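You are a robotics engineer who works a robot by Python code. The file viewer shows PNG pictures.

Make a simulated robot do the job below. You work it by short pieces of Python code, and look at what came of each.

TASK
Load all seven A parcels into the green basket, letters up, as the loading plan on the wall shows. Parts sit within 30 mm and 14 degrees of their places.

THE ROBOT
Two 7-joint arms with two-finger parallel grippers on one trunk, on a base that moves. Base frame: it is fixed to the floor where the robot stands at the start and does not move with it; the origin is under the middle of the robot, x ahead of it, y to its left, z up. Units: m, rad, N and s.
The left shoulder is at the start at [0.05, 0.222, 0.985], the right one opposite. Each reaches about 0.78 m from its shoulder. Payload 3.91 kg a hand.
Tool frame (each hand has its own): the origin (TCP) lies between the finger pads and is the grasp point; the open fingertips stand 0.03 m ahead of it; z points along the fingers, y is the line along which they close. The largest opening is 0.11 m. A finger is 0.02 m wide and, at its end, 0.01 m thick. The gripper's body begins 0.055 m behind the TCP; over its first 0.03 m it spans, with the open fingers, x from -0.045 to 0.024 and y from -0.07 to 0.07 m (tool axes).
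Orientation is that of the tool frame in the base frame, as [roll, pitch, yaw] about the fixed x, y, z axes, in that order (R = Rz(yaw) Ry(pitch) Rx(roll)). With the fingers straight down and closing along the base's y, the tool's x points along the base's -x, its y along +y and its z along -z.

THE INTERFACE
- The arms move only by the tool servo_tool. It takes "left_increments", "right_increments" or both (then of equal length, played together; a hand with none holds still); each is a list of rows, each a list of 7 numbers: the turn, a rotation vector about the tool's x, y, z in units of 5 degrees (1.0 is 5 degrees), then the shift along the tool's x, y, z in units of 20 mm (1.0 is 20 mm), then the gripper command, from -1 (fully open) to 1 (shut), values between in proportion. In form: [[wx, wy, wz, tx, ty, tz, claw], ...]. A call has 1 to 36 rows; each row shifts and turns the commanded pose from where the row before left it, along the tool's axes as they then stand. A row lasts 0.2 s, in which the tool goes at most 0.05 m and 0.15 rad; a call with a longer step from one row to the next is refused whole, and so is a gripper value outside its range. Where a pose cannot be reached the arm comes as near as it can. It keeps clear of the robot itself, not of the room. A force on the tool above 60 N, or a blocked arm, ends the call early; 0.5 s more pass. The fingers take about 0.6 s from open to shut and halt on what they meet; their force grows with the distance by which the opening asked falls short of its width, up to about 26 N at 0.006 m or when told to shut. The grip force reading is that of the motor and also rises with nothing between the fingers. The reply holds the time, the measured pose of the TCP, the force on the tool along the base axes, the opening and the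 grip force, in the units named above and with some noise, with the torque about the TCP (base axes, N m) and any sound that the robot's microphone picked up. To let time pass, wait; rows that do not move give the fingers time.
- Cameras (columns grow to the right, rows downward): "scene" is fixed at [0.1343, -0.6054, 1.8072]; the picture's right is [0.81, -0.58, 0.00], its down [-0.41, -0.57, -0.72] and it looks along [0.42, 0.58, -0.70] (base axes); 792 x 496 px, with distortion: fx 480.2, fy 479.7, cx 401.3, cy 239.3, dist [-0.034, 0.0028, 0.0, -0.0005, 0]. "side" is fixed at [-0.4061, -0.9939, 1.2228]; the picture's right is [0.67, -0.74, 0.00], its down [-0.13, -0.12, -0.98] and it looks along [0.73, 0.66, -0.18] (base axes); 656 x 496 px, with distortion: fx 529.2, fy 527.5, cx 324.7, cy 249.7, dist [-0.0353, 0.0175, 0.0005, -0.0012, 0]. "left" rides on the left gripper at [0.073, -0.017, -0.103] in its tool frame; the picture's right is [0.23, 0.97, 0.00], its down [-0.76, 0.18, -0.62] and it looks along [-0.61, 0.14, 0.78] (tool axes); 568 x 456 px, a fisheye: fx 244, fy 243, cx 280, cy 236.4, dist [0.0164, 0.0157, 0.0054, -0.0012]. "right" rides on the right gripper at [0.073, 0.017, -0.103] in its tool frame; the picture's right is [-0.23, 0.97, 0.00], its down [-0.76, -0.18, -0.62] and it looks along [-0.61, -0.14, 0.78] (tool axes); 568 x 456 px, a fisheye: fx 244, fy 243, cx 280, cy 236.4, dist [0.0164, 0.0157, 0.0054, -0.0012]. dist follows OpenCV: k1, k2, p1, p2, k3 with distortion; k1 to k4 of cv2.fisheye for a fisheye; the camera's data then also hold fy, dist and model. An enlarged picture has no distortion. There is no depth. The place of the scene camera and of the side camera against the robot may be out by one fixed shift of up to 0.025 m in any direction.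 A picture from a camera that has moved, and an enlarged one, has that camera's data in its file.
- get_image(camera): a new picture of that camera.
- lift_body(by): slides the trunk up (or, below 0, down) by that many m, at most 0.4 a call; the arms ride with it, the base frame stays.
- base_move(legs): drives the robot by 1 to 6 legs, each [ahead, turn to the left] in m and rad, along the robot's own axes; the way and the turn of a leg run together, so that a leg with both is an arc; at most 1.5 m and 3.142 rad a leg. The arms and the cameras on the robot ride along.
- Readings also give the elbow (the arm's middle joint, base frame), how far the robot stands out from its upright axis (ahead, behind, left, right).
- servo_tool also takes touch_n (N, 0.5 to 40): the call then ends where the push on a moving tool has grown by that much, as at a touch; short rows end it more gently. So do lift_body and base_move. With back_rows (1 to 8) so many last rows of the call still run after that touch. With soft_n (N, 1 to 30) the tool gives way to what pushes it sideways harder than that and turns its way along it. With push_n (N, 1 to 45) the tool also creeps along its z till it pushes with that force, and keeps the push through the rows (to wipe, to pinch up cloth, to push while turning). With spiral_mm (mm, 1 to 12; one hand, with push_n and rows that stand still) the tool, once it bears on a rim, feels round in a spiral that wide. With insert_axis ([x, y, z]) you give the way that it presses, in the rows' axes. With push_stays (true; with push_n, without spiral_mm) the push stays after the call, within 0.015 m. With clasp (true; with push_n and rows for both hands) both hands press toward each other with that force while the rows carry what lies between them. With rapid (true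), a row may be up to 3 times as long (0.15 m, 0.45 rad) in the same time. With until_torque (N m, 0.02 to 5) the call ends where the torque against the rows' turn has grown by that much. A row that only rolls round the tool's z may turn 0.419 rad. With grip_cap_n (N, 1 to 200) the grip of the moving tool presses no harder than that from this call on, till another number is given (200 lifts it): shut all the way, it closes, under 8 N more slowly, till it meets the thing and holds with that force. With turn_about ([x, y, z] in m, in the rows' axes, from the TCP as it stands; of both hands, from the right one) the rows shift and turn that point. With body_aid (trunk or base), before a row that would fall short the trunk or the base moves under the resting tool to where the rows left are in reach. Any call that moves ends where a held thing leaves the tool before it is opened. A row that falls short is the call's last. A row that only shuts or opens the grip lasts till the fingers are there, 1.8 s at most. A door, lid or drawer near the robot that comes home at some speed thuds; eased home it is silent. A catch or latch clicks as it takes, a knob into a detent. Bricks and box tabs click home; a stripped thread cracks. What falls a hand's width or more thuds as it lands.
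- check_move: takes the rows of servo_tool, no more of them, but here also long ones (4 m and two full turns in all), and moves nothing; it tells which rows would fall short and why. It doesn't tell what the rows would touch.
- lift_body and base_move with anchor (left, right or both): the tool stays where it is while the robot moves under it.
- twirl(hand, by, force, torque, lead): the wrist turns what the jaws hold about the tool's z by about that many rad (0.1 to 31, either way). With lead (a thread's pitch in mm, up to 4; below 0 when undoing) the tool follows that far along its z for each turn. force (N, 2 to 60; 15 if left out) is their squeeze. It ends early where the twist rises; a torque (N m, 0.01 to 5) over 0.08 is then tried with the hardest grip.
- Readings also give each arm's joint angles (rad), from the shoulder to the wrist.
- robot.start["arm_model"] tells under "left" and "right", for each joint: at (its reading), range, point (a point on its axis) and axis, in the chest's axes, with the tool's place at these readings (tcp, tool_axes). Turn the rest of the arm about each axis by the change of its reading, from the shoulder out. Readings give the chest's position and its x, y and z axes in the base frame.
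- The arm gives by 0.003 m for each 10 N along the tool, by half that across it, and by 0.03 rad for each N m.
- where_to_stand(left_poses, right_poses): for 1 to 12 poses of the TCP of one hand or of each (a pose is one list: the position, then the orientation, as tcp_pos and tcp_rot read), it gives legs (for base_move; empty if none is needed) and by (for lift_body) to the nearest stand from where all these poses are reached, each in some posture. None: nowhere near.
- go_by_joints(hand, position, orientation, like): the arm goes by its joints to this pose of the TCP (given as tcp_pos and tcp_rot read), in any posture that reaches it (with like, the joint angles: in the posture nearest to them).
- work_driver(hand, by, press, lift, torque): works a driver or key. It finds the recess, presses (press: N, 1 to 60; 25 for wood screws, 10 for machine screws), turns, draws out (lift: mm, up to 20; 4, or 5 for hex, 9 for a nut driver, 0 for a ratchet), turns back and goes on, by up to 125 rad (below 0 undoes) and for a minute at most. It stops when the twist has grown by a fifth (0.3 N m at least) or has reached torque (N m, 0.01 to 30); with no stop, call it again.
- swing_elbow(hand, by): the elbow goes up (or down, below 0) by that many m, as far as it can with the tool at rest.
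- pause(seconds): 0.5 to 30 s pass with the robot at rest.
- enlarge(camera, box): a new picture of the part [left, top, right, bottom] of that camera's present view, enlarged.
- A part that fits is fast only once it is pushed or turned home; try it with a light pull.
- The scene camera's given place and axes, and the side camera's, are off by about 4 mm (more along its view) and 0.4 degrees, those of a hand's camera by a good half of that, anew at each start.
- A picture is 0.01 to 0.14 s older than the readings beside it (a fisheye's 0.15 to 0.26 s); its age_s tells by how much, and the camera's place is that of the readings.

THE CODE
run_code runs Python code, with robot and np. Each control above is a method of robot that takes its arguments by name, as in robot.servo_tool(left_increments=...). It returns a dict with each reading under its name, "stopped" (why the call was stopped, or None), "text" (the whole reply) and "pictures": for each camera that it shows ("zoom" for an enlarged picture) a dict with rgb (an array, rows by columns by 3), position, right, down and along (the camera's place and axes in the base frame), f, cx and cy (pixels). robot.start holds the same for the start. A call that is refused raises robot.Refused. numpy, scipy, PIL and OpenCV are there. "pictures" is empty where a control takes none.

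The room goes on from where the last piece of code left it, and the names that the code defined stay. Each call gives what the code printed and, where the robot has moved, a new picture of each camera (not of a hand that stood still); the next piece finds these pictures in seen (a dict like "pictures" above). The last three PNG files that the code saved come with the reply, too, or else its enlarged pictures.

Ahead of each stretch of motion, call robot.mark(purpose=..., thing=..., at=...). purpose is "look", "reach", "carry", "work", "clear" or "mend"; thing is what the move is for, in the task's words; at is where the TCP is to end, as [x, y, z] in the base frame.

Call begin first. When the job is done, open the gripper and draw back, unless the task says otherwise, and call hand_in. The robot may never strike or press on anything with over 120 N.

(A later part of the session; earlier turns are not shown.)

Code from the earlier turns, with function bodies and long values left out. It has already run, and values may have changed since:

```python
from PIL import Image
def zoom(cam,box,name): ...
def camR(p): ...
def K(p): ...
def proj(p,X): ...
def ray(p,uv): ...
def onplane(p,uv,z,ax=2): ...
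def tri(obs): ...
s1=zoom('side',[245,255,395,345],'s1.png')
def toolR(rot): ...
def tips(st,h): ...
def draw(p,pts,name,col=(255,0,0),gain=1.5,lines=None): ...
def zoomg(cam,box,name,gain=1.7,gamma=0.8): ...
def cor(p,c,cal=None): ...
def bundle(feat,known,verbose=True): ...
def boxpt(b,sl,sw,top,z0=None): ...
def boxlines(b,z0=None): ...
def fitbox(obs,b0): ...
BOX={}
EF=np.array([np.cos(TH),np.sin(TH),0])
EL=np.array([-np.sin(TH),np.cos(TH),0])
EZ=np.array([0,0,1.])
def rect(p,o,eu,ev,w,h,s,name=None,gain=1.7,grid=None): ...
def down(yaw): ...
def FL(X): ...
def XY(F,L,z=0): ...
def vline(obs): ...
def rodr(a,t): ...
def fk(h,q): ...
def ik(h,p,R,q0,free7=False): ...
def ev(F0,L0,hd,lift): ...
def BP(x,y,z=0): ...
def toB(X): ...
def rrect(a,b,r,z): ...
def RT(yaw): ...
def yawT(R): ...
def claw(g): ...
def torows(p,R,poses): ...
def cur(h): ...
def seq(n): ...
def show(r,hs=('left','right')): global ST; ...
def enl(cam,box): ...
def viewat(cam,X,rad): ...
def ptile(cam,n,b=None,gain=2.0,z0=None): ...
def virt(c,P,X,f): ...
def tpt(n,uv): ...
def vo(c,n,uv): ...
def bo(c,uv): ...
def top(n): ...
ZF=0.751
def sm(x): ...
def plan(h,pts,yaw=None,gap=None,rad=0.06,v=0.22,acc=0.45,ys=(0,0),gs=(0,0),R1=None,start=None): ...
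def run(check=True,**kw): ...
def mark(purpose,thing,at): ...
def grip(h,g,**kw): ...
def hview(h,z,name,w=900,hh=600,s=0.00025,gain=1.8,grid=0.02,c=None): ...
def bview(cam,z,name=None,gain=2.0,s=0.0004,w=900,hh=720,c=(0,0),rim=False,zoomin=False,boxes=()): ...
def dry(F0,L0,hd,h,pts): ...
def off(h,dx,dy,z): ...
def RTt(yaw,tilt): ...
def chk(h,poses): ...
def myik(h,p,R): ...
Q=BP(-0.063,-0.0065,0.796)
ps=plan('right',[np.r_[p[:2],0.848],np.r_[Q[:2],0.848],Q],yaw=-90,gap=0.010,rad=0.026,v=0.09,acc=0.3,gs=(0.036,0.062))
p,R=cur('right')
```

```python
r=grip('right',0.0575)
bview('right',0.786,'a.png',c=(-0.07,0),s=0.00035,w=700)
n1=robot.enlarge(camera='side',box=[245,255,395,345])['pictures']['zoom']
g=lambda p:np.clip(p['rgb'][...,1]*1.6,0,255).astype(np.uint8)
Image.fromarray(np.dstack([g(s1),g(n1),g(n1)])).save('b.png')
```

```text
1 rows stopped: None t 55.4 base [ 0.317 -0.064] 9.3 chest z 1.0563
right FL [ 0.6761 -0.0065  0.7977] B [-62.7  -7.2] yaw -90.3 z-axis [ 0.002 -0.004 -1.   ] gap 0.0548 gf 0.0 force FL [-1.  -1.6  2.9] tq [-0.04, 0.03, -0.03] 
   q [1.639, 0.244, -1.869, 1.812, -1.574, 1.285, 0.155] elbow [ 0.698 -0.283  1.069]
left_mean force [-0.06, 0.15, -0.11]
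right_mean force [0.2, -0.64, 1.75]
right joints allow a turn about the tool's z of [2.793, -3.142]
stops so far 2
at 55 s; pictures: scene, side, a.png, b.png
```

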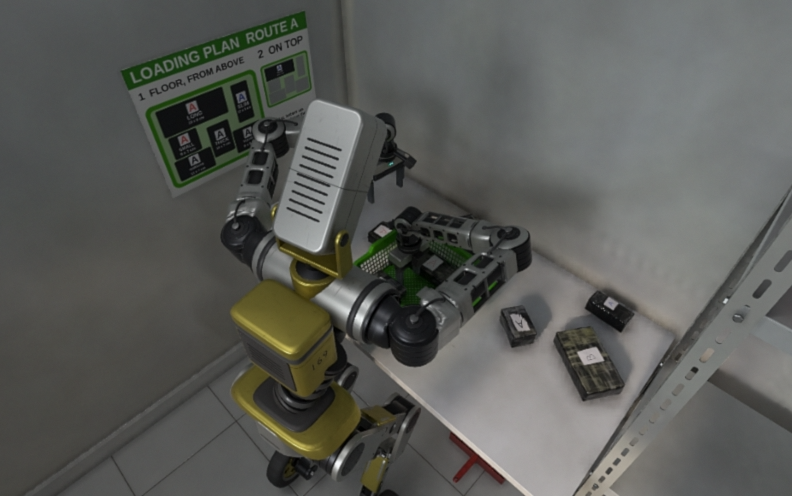

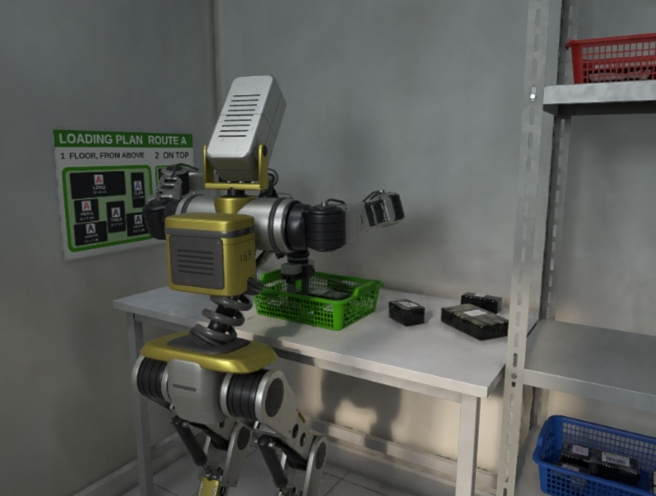

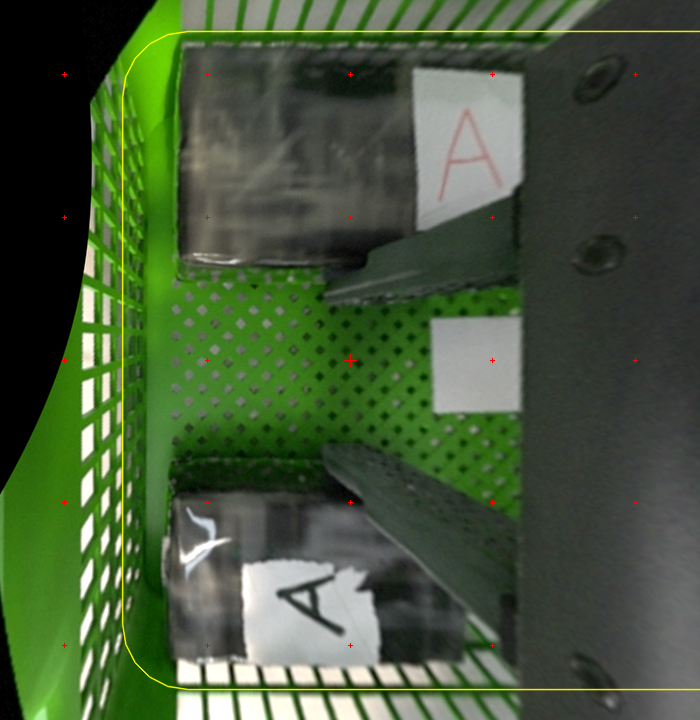

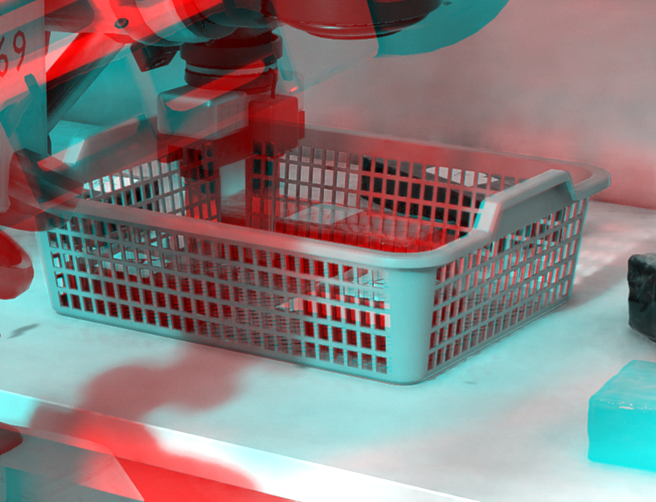

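```python
p,R=cur('right')
GT=np.r_[BOX['THICK'][:2],0.80]-EF*0.005+RT(-123.6)[:,0]*0.014
GS=np.r_[BOX['SMALL'][:2],0.796]-EF*0.005-EL*0.002
mark('reach','SMALL A parcel',GS)
pr=plan('right',[np.r_[p[:2],0.93],np.r_[GT[:2],0.93],np.r_[GT[:2],0.865]],yaw=-123.6,gap=0.092,rad=[0.07,0.06],ys=(0.07,0.02),gs=(0.10,0.05),start=(p,R,0.049))
pr=[(p,R,0.049)]+pr
pl=plan('left',[np.r_[GS[:2],0.85]],yaw=95.4,gap=0.106,v=0.1)
r=run(right=pr,left=pl)
hview('left',0.785,'a.png');hview('right',0.795,'b.png');
```

```text
15 rows stopped: None t 58.8 base [ 0.317 -0.064] 9.3 chest z 1.0561
left FL [0.7487 0.1679 0.8485] B [-237.1   65.4] yaw 95.1 z-axis [-0.003  0.001 -1.   ] gap 0.1053 gf 0.2 force FL [-0.2  0.1  0. ] tq [0.01, -0.04, -0.02] 
   q [1.737, 0.651, -1.848, 1.679, -1.456, 1.382, -0.648] elbow [0.545 0.363 1.091]
right FL [ 0.7594 -0.3187  0.8587] B [249.5  76.1] yaw -123.5 z-axis [ 0.002  0.004 -1.   ] gap 0.0915 gf 0.1 force FL [ 0.1 -0.1 -0.3] tq [-0.02, 0.0, -0.02] 
   q [1.782, 1.225, -1.841, 1.957, -1.529, 1.473, -0.101] elbow [ 0.559 -0.529  1.074]
left joints allow a turn about the tool's z of [2.269, -3.665]
right joints allow a turn about the tool's z of [2.967, -2.793]
stops so far 2
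at 59 s; pictures: scene, right, left, side, a.png, b.png
```

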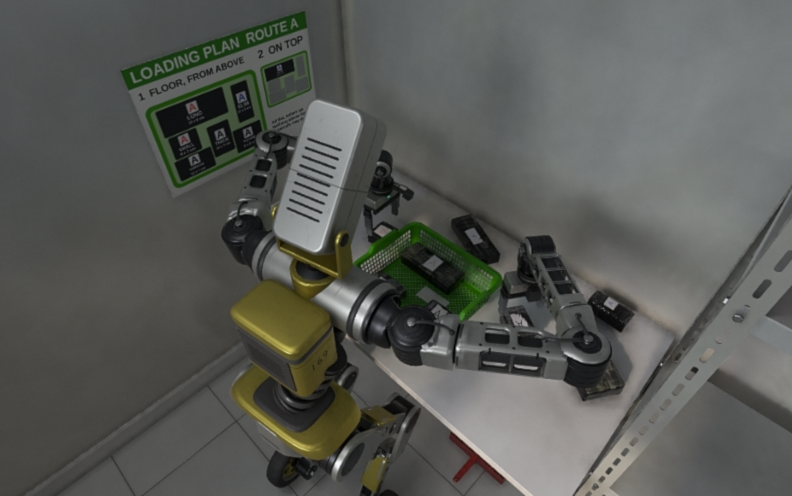

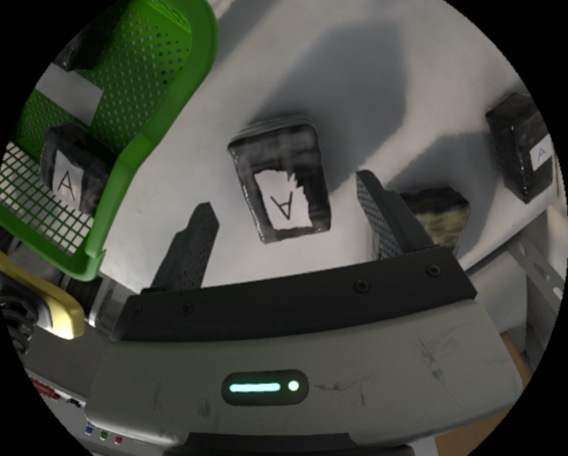

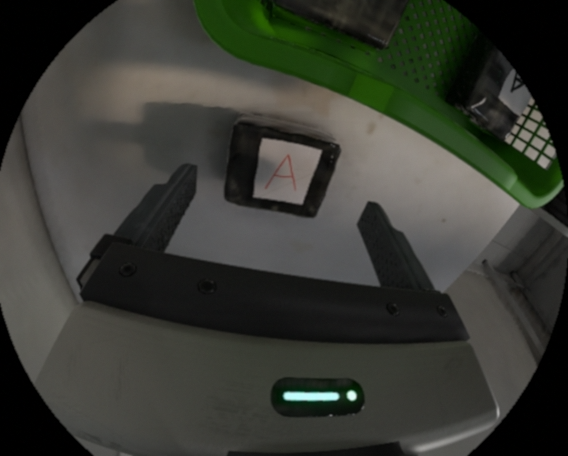

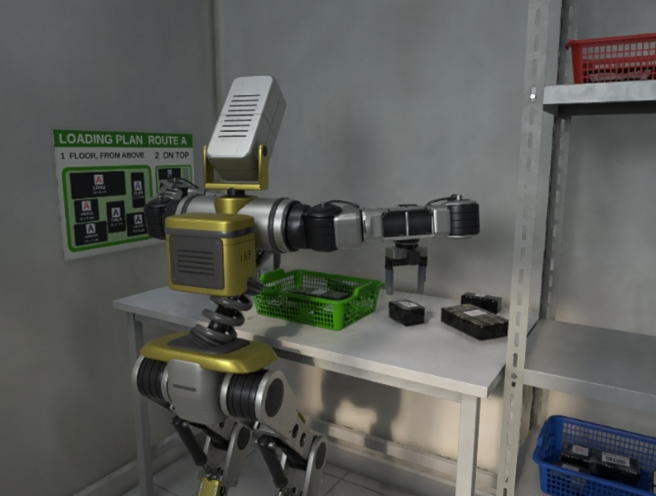

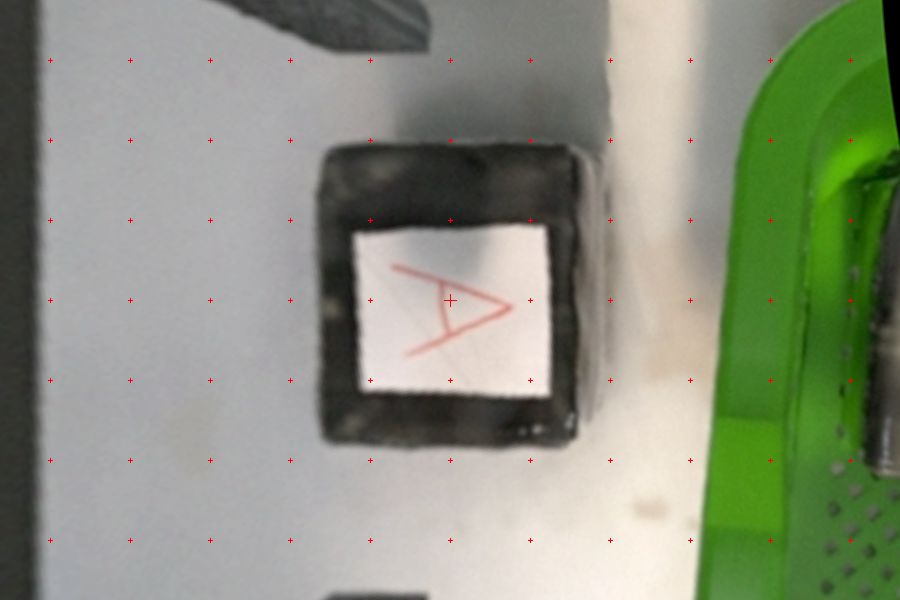

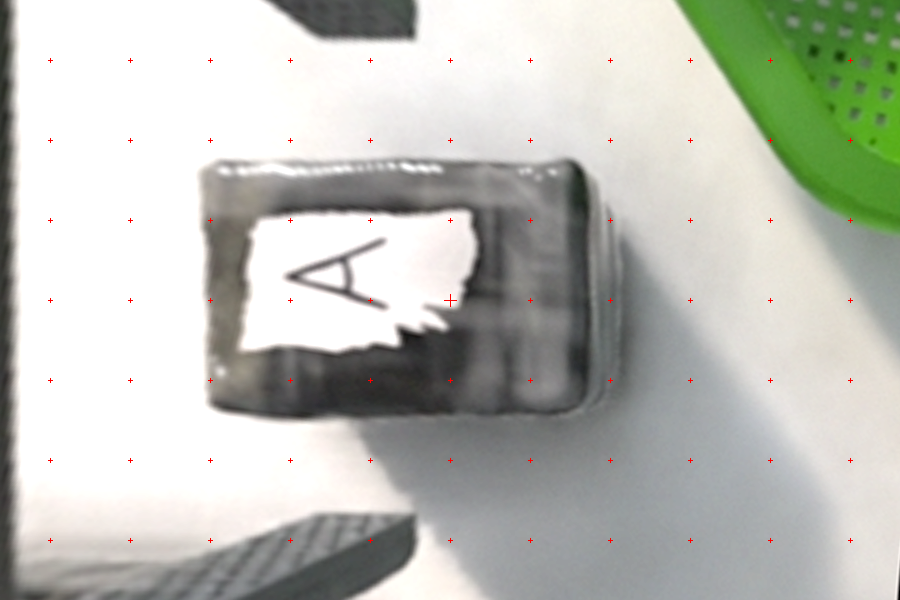

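```python
GS=off('left',-0.0005,-0.001,0.7955); GT=off('right',0.0025,-0.0025,0.801)
mark('reach','SMALL and THICK A parcels',GS)
r=run(left=plan('left',[GS],yaw=95.4,v=0.12),right=plan('right',[GT],yaw=-123.4,v=0.12))
r=run(False,left=[(*cur('left'),0.0)],right=[(*cur('right'),0.0)])
hview('left',0.785,'a.png');hview('right',0.795,'b.png');
```

```text
5 rows stopped: None t 60.2 base [ 0.317 -0.064] 9.3 chest z 1.0564
left FL [0.7492 0.1681 0.7962] B [-237.3   65.9] yaw 95.6 z-axis [-0.001 -0.001 -1.   ] gap 0.1053 gf 0.2 force FL [ 0.5 -0.5  0.5] tq [0.02, 0.0, -0.02] 
   q [1.649, 0.625, -1.909, 1.642, -1.524, 1.276, -0.639] elbow [0.548 0.359 1.074]
right FL [ 0.7565 -0.3133  0.8016] B [244.1  73.2] yaw -123.5 z-axis [-0.006 -0.002 -1.   ] gap 0.0915 gf 0.0 force FL [-0.   0.3  0. ] tq [-0.01, -0.02, 0.0] 
   q [1.688, 1.185, -1.93, 1.939, -1.618, 1.325, -0.07] elbow [ 0.572 -0.518  1.064]
left joints allow a turn about the tool's z of [2.269, -3.665]
right joints allow a turn about the tool's z of [2.967, -2.793]
stops so far 2
1 rows stopped: None t 61.2 base [ 0.317 -0.064] 9.3 chest z 1.0564
left FL [0.7492 0.1681 0.7963] B [-237.3   65.9] yaw 95.6 z-axis [-0.001 -0.001 -1.   ] gap 0.0804 gf 26.2 force FL [-0.7 -0.3 -0.5] tq [0.0, -0.01, -0.03] 
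   q [1.651, 0.625, -1.909, 1.642, -1.524, 1.276, -0.639] elbow [0.548 0.359 1.074]
right FL [ 0.7565 -0.3131  0.8018] B [243.9  73.2] yaw -123.5 z-axis [-0.004 -0.003 -1.   ] gap 0.0678 gf 26.3 force FL [-0.6  0.3  0.4] tq [0.01, 0.01, -0.01] 
   q [1.688, 1.185, -1.93, 1.939, -1.62, 1.325, -0.068] elbow [ 0.572 -0.518  1.064]
left_mean force [0.3, -0.28, 0.34]
right_mean force [-0.12, 0.14, -0.02]
left joints allow a turn about the tool's z of [2.269, -3.665]
right joints allow a turn about the tool's z of [2.967, -2.793]
stops so far 2
at 61 s; pictures: scene, right, left, side, a.png, b.png
```

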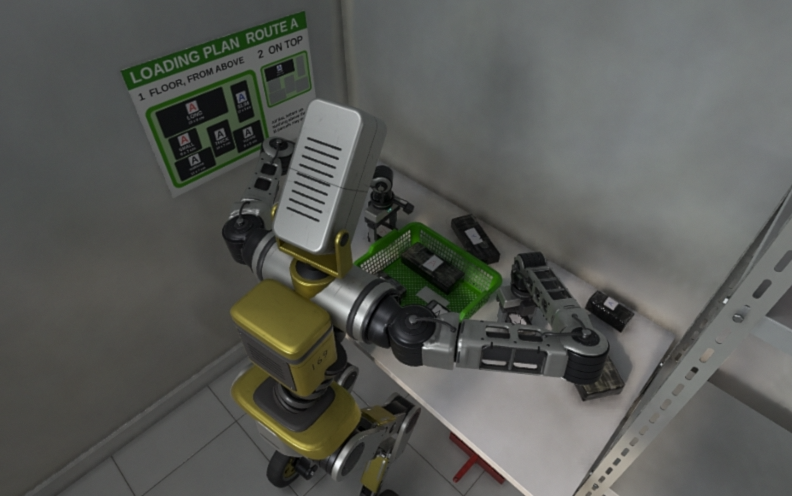

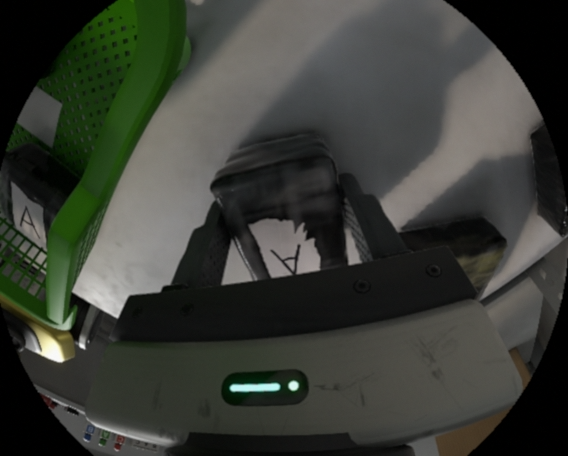

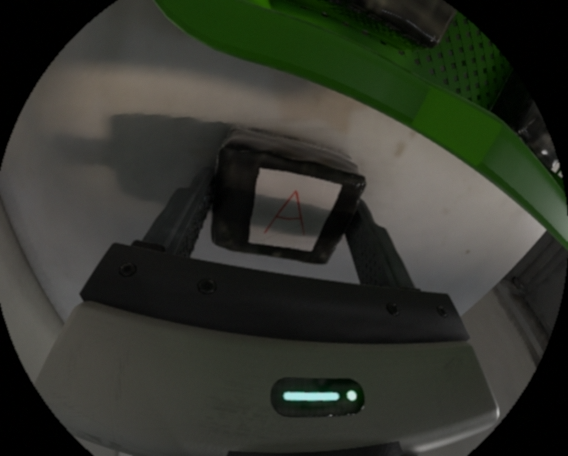

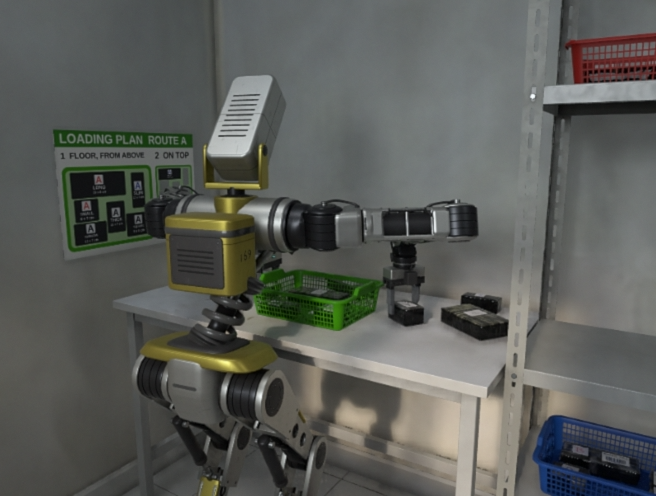

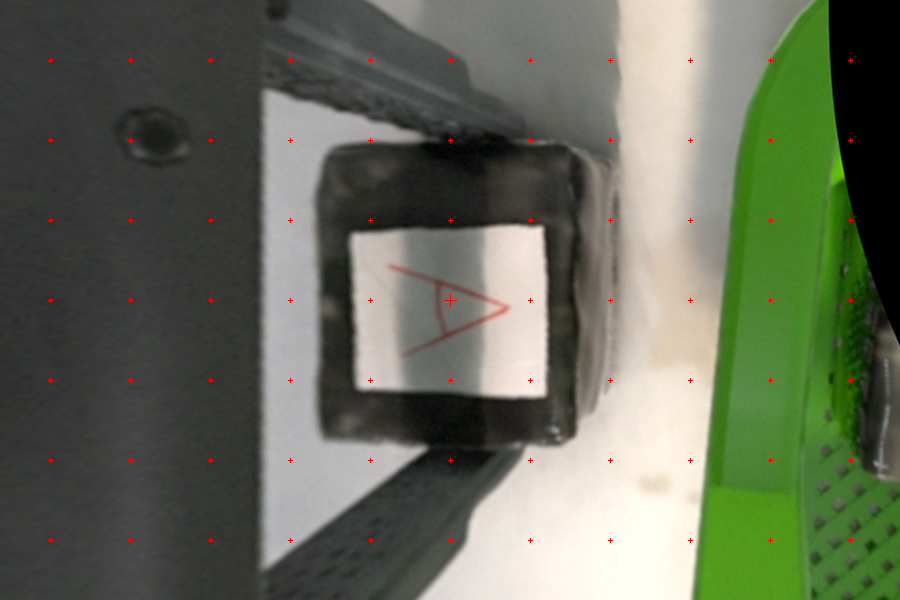

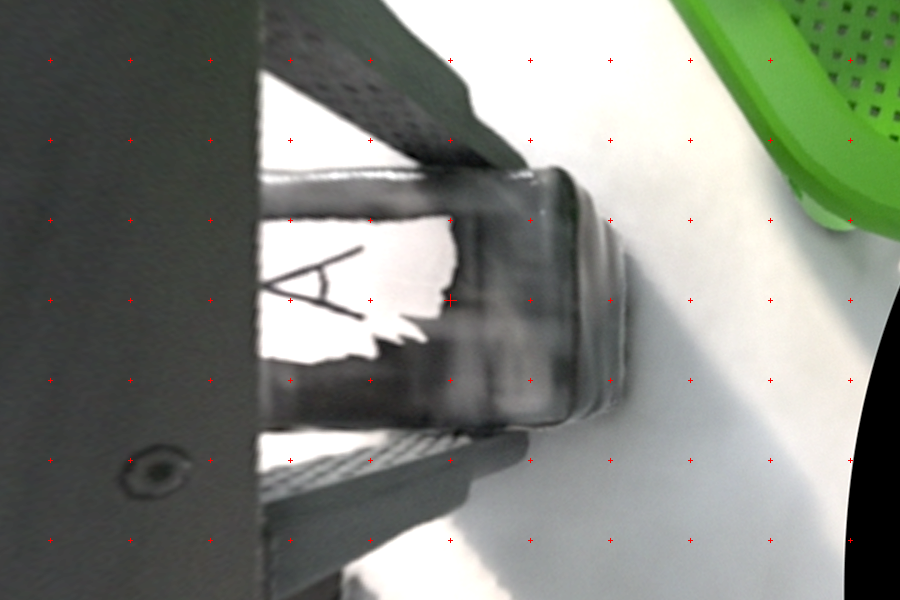

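```python
p,_=cur('left'); Q=BP(-0.085,-0.0065,0.7995)
mark('carry','SMALL A parcel',Q)
ps=plan('left',[np.r_[p[:2],0.935],np.r_[Q[:2],0.935],np.r_[Q[:2],0.853]],yaw=179.9,rad=[0.055,0.045],ys=(0.02,0.025))
print([(int(toB(q)[0]*1e3),int(q[2]*1e3)-49) for q,_,_ in ps])
r=run(left=ps)
bview('left',0.786,'a.png',c=(-0.05,0),s=0.00035,w=800);bview('left',0.835,'b.png',rim=True);
```

```text
[(-237, 755), (-237, 780), (-237, 813), (-236, 840), (-230, 863), (-216, 879), (-198, 885), (-179, 886), (-159, 886), (-140, 886), (-118, 885), (-96, 876), (-85, 848), (-84, 823), (-84, 808), (-84, 804)]
16 rows stopped: None t 64.7 base [ 0.317 -0.064] 9.3 chest z 1.0554
left FL [0.6758 0.0167 0.8537] B [-85.9  -7.5] yaw 180.0 z-axis [ 0.005  0.002 -1.   ] gap 0.0804 gf 25.9 force FL [ 1.1 -0.8 -1.6] tq [0.02, -0.01, -0.02] 
   q [1.881, 0.295, -1.943, 1.88, -1.363, 1.227, 1.328] elbow [0.59  0.274 1.135]
left joints allow a turn about the tool's z of [4.363, -2.094]
stops so far 2
at 65 s; pictures: scene, left, side, a.png, b.png
```

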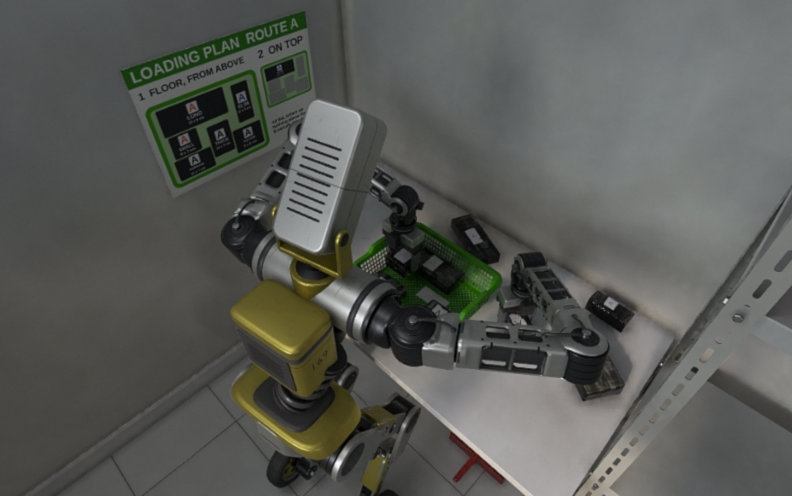

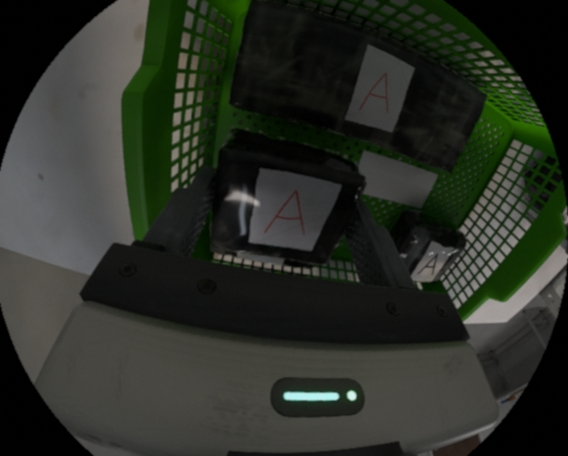

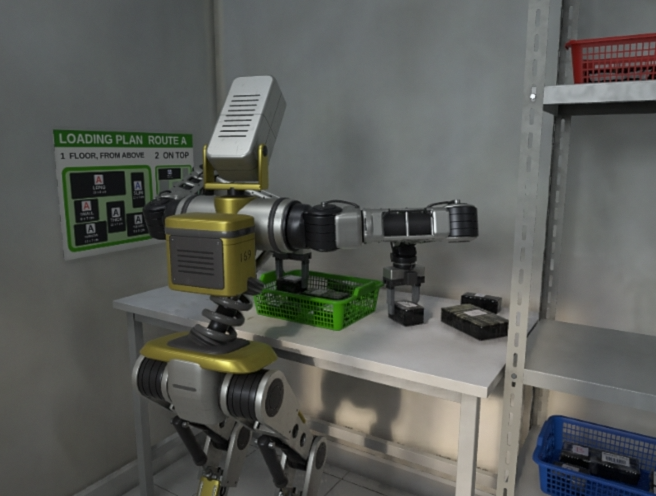

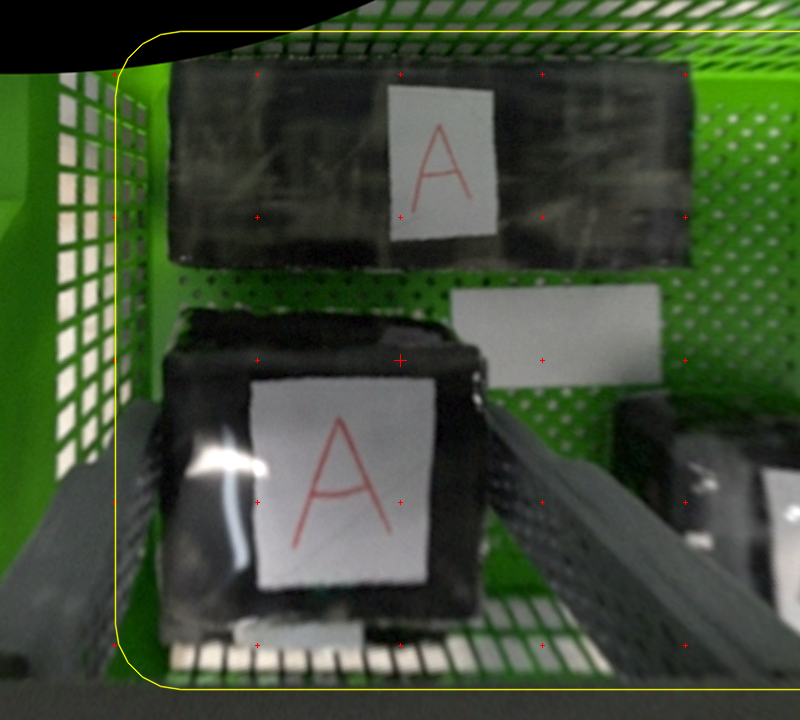

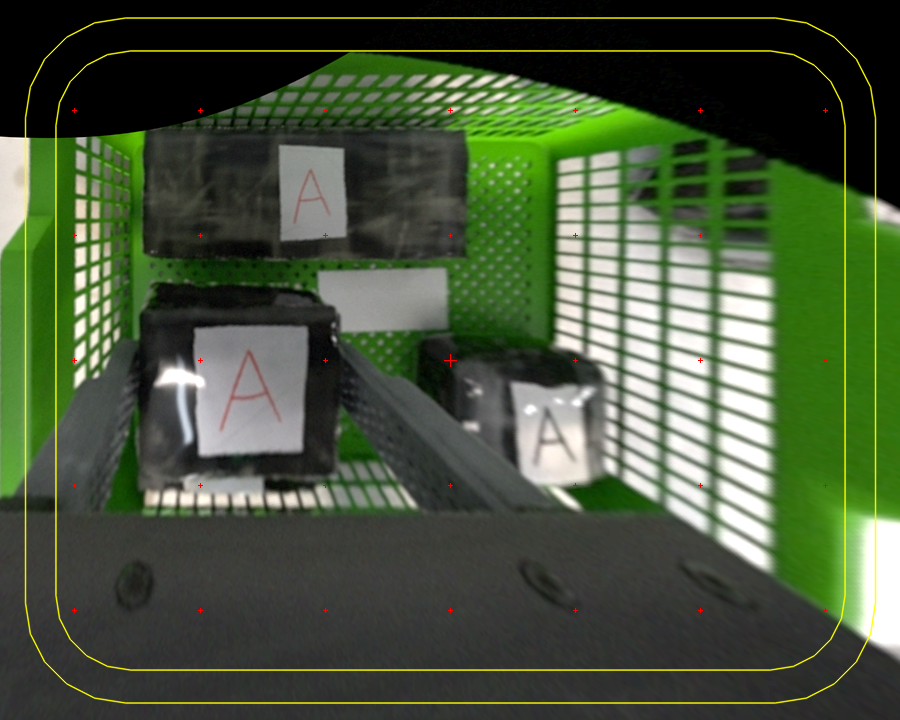

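```python
Q=BP(-0.0855,-0.0071,0.7995)
mark('carry','SMALL A parcel',Q)
r=run(left=plan('left',[Q],yaw=180,v=0.06,acc=0.25),touch_n=6)
```

```text
7 rows stopped: None t 67.3 base [ 0.317 -0.064] 9.3 chest z 1.0554
left FL [0.6777 0.0129 0.7997] B [-82.1  -5.6] yaw 179.9 z-axis [-0.002 -0.001 -1.   ] gap 0.0804 gf 26.0 force FL [ 0.7  0.3 -0.6] tq [0.02, -0.03, 0.01] 
   q [1.777, 0.264, -2.014, 1.847, -1.471, 1.145, 1.349] elbow [0.599 0.268 1.106]
left joints allow a turn about the tool's z of [4.363, -1.92]
stops so far 2
at 67 s; pictures: scene, left, side
```

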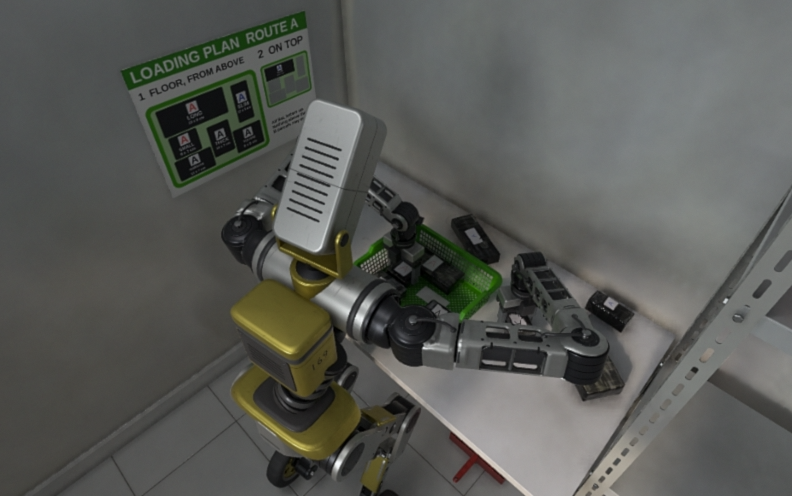

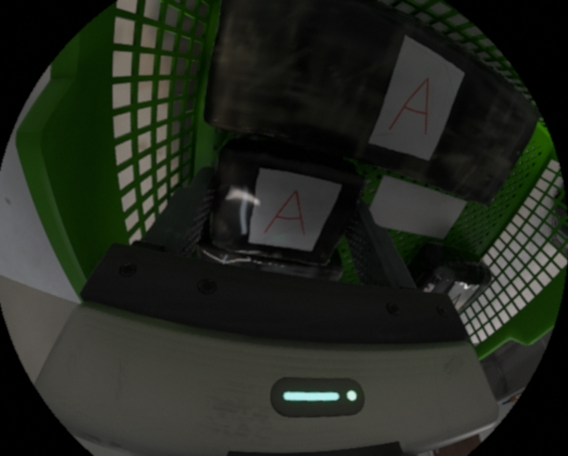

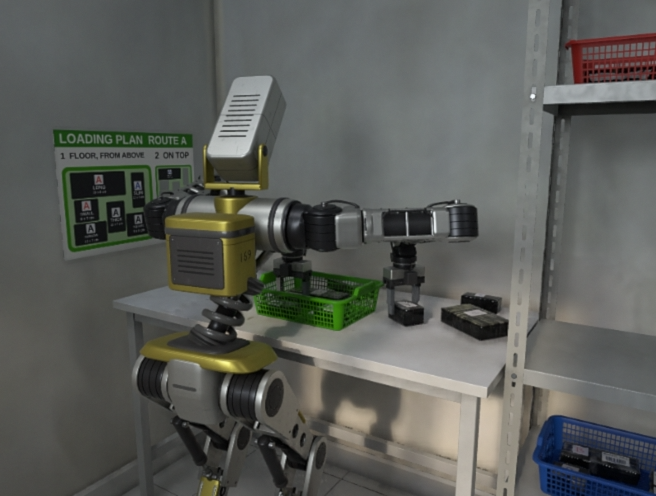

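```python
p,R=cur('left'); W=XY(0.66,0.22,0.97)
mark('clear','SMALL A parcel',W)
r=grip('left',0.087)
pl=plan('left',[np.r_[p[:2],0.97],W],rad=0.07)
q,_=cur('right'); Q=BP(0.011,-0.009,0.805)
mark('carry','THICK A parcel',Q)
pr=plan('right',[np.r_[q[:2],0.94],np.r_[Q[:2],0.94],np.r_[Q[:2],0.862]],yaw=-179.9,rad=[0.055,0.06],ys=(0.03,0.03),v=0.16)
r=run(left=pl,right=pr)
bview('right',0.786,'a.png',s=0.00035);bview('left',0.786,'b.png',s=0.00035);hview('right',cur('right')[0][2]-0.0068,'c.png');
```

```text
1 rows stopped: None t 67.9 base [ 0.317 -0.064] 9.3 chest z 1.0554
left FL [0.6775 0.0129 0.7997] B [-82.1  -5.8] yaw 179.9 z-axis [-0.002 -0.001 -1.   ] gap 0.0871 gf 0.1 force FL [-0.5 -0.3  0.4] tq [0.0, -0.01, -0.02] 
   q [1.777, 0.264, -2.014, 1.848, -1.473, 1.145, 1.351] elbow [0.599 0.268 1.106]
left_mean force [0.41, 0.15, -0.19]
right_mean force [-0.06, -0.26, 0.29]
left joints allow a turn about the tool's z of [4.363, -1.92]
stops so far 2
16 rows stopped: None t 71.4 base [ 0.317 -0.064] 9.3 chest z 1.0556
left FL [0.6572 0.2223 0.9715] B [-291.5  -26.1] yaw 179.9 z-axis [-0.002 -0.001 -1.   ] gap 0.0871 gf 0.2 force FL [ 0.1 -0.1 -0.5] tq [0.01, -0.01, -0.01] 
   q [2.114, 0.972, -1.862, 1.995, -1.23, 1.599, 0.815] elbow [0.447 0.417 1.146]
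right FL [ 0.6731 -0.0793  0.8642] B [ 10.1 -10.2] yaw 180.0 z-axis [-0.002 -0.002 -1.   ] gap 0.0678 gf 26.0 force FL [ 0.9 -0.8 -2.1] tq [-0.04, 0.02, -0.01] 
   q [1.84, 0.508, -1.864, 2.054, -1.431, 1.323, 1.66] elbow [ 0.677 -0.362  1.123]
left joints allow a turn about the tool's z of [3.84, -2.269]
right joints allow a turn about the tool's z of [1.396, -4.538]
stops so far 2
at 71 s; pictures: scene, right, left, side, a.png, b.png, c.png
```

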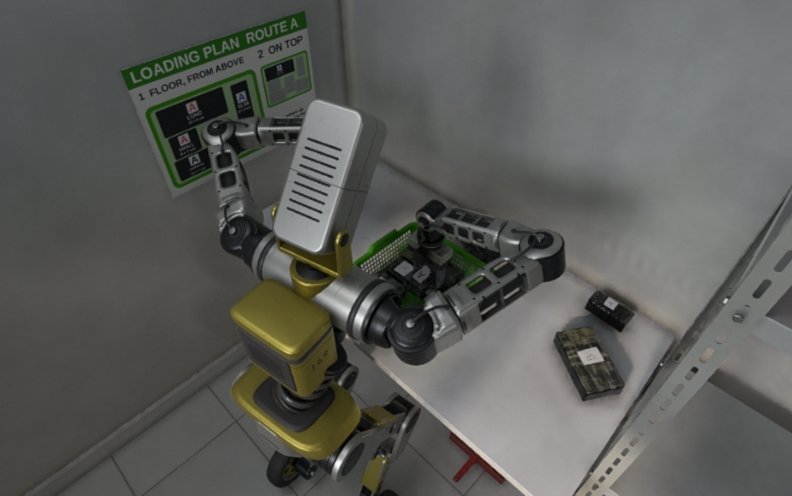

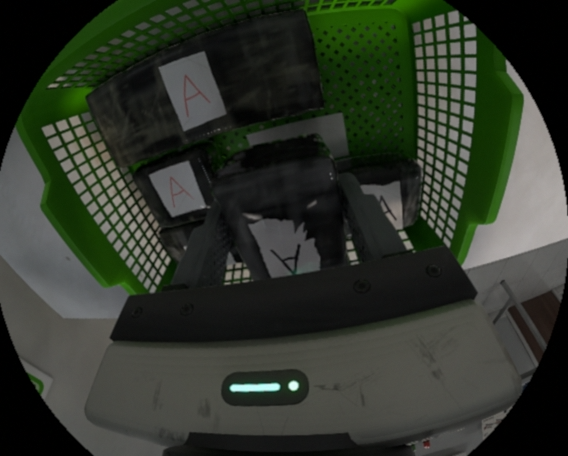

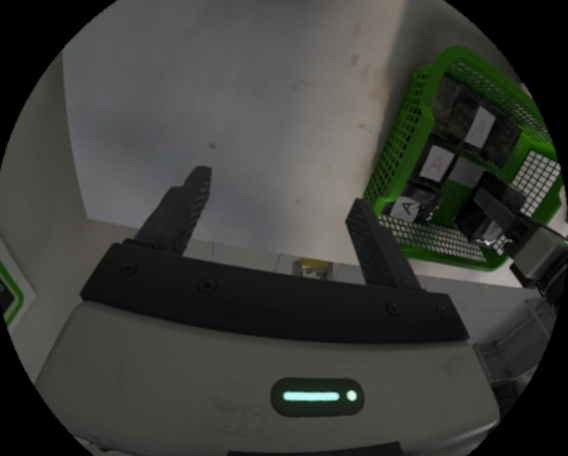

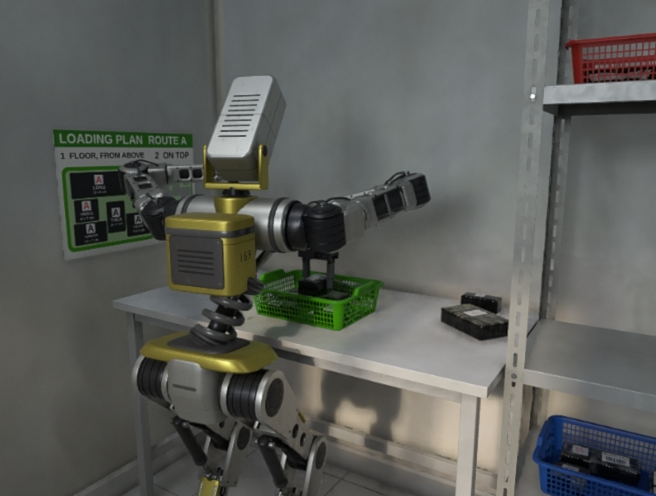

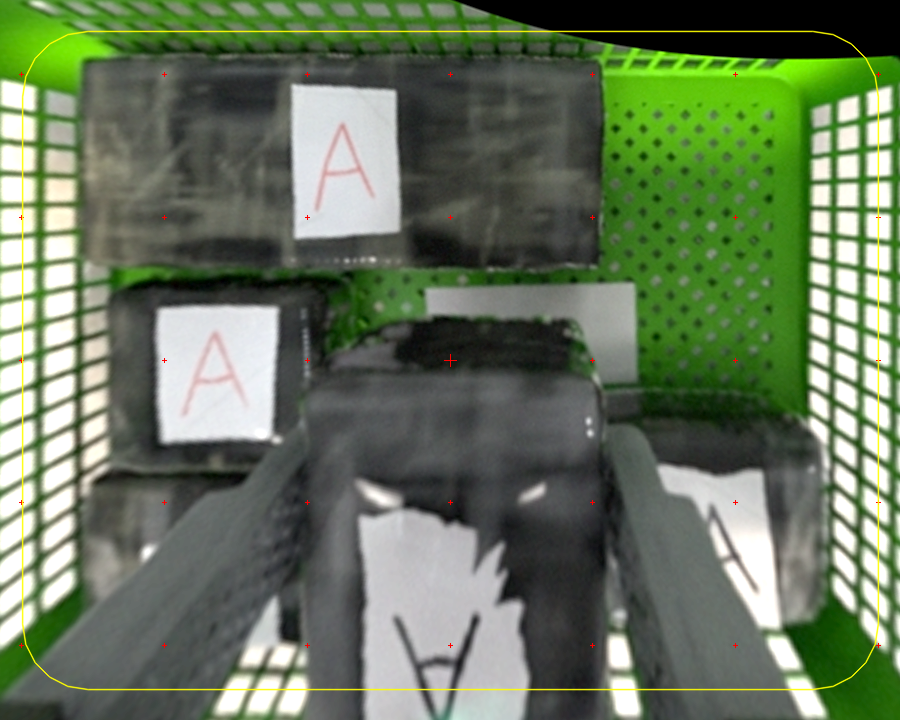

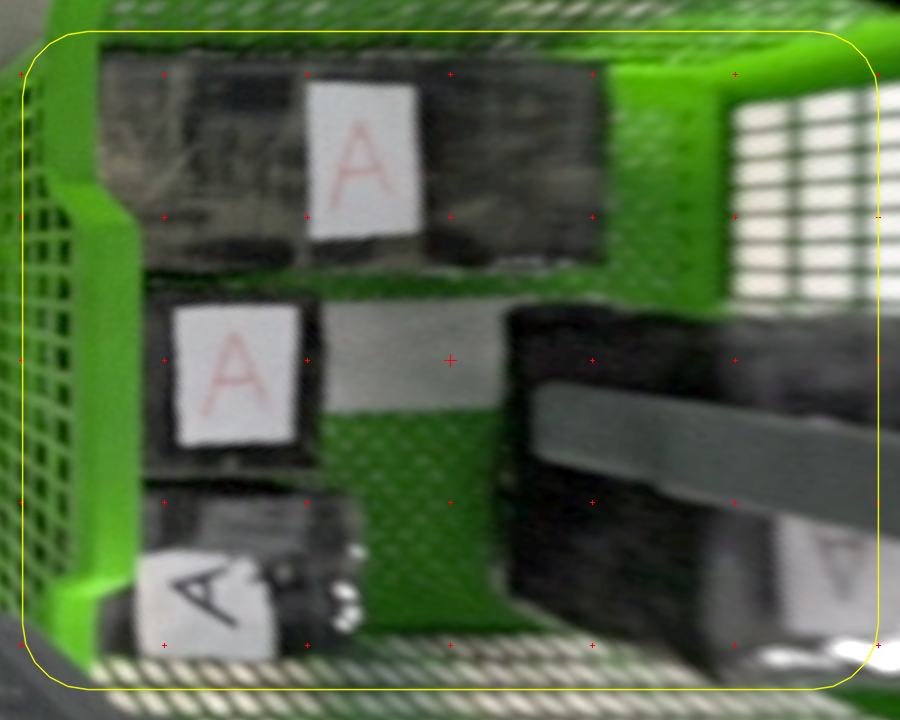

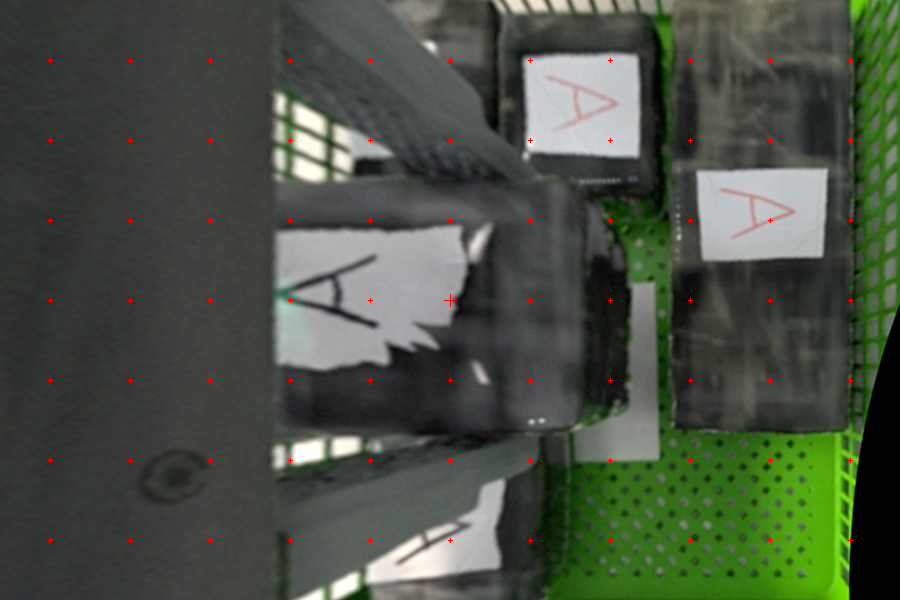

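```python
Q=BP(0.0104,-0.0102,0.8045)
mark('carry','THICK A parcel',Q)
r=run(right=plan('right',[Q],yaw=180,v=0.06,acc=0.25),touch_n=6)
bview('left',0.79,'b.png',s=0.00035,zoomin=True);hview('right',cur('right')[0][2]-0.0068,'c.png');
```

```text
7 rows stopped: None t 74.4 base [ 0.317 -0.064] 9.3 chest z 1.0558
right FL [ 0.6746 -0.0794  0.8051] B [10.2 -8.7] yaw 180.0 z-axis [-0.002  0.001 -1.   ] gap 0.0678 gf 26.0 force FL [1.1 0.6 2.2] tq [0.03, 0.06, 0.01] 
   q [1.735, 0.476, -1.962, 2.028, -1.578, 1.223, 1.691] elbow [ 0.686 -0.351  1.091]
right joints allow a turn about the tool's z of [1.222, -4.538]
stops so far 2
at 74 s; pictures: scene, right, side, b.png, c.png
```

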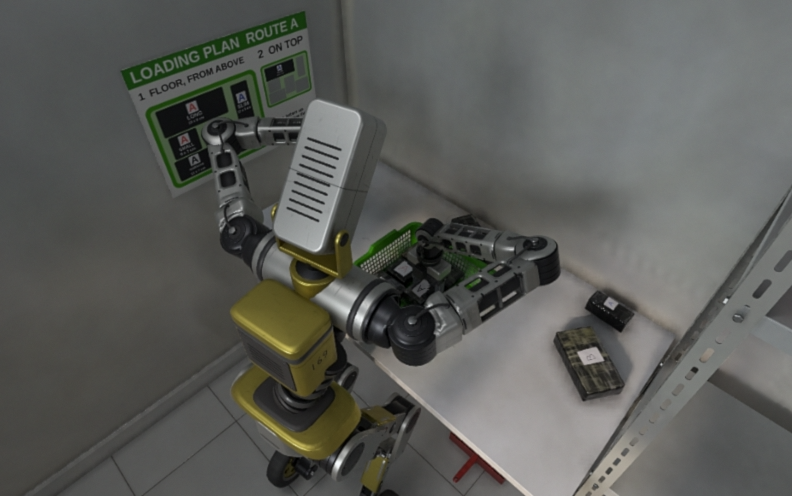

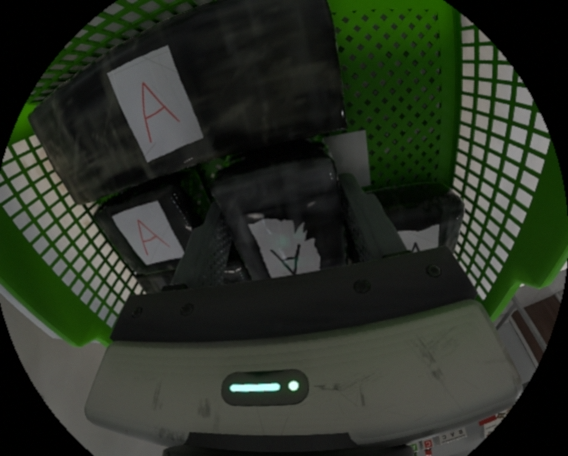

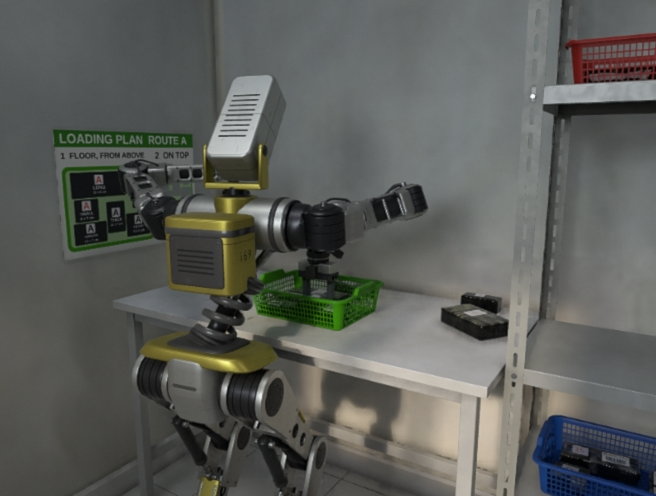

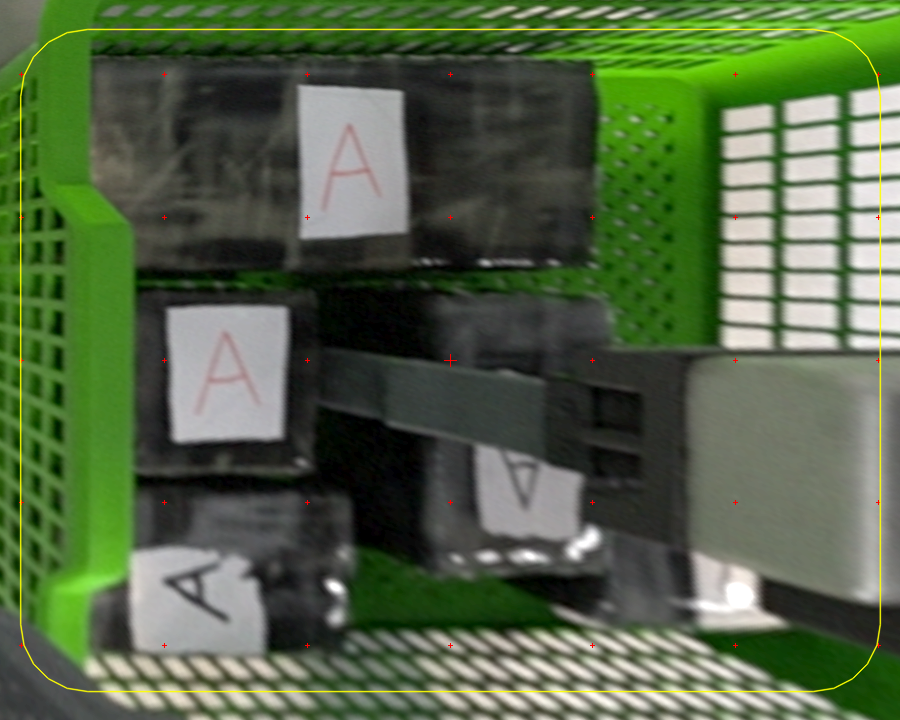

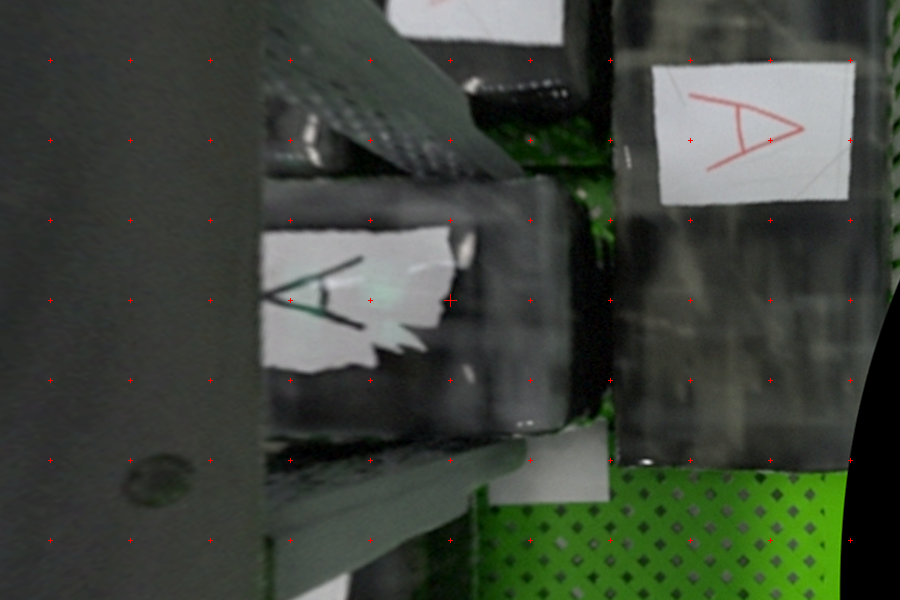

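```python
p,R=cur('right')
mark('clear','THICK A parcel',np.r_[p[:2],0.93])
r=grip('right',0.074)
p,R=cur('right');cam=cor(robot.get_image(camera='right')['pictures']['right'],'right')
for uv in((127,294),(447,246)): print('bar',(R.T@(onplane(cam,uv,p[2]+0.055)-p)).round(4))
for t,d,ro in((-25,.015,0),(-28,.015,0),(-25,.015,-3),(-28,.015,-3),(-22,.015,-4)):
    X=XY(0.965,-0.4775+d,0.796);Rr=rodr(EL,np.radians(ro))@RTt(-93,t); print(t,d,ro,FL(Rr[:,2]).round(3),myik('right',X,Rr),myik('right',X+EZ*.05,Rr))
```

```text
1 rows stopped: None t 75.4 base [ 0.317 -0.064] 9.3 chest z 1.0557
right FL [ 0.6744 -0.0795  0.8052] B [10.3 -8.9] yaw 180.0 z-axis [-0.002 -0.002 -1.   ] gap 0.074 gf 0.1 force FL [-0.1  0.1 -0.1] tq [0.02, 0.0, -0.04] 
   q [1.735, 0.476, -1.962, 2.03, -1.576, 1.223, 1.691] elbow [ 0.686 -0.351  1.091]
left_mean force [-0.14, -0.32, 0.12]
right_mean force [-0.06, 0.08, -0.46]
right joints allow a turn about the tool's z of [1.222, -4.538]
stops so far 2
bar [ 0.0202 -0.0548 -0.0551]
bar [ 0.0189  0.0586 -0.0549]
-25 0.015 0 [-0.022 -0.422 -0.906] (array([ 1.43,  0.48, -1.7 ,  0.29, -1.86,  1.42, -1.48]), np.float64(0.0)) (array([ 1.54,  0.56, -1.75,  0.45, -1.84,  1.52, -1.44]), np.float64(0.0))
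-28 0.015 0 [-0.025 -0.469 -0.883] (array([ 1.43,  0.48, -1.72,  0.3 , -1.89,  1.43, -1.45]), np.float64(0.0)) (array([ 1.54,  0.55, -1.77,  0.46, -1.87,  1.52, -1.41]), np.float64(0.0))
-25 0.015 -3 [ 0.025 -0.422 -0.906] (array([ 1.45,  0.6 , -1.72,  0.51, -1.87,  1.4 , -1.35]), np.float64(0.0)) (array([ 1.56,  0.64, -1.76,  0.6 , -1.85,  1.49, -1.34]), np.float64(0.0))
-28 0.015 -3 [ 0.022 -0.469 -0.883] (array([ 1.45,  0.58, -1.75,  0.52, -1.9 ,  1.41, -1.32]), np.float64(0.0)) (array([ 1.56,  0.63, -1.78,  0.61, -1.88,  1.5 , -1.32]), np.float64(0.0))
-22 0.015 -4 [ 0.045 -0.374 -0.926] (array([ 1.45,  0.63, -1.7 ,  0.56, -1.84,  1.38, -1.35]), np.float64(0.0)) (array([ 1.56,  0.67, -1.74,  0.63, -1.82,  1.47, -1.35]), np.float64(0.0))
at 75 s; pictures: scene, right, side
```

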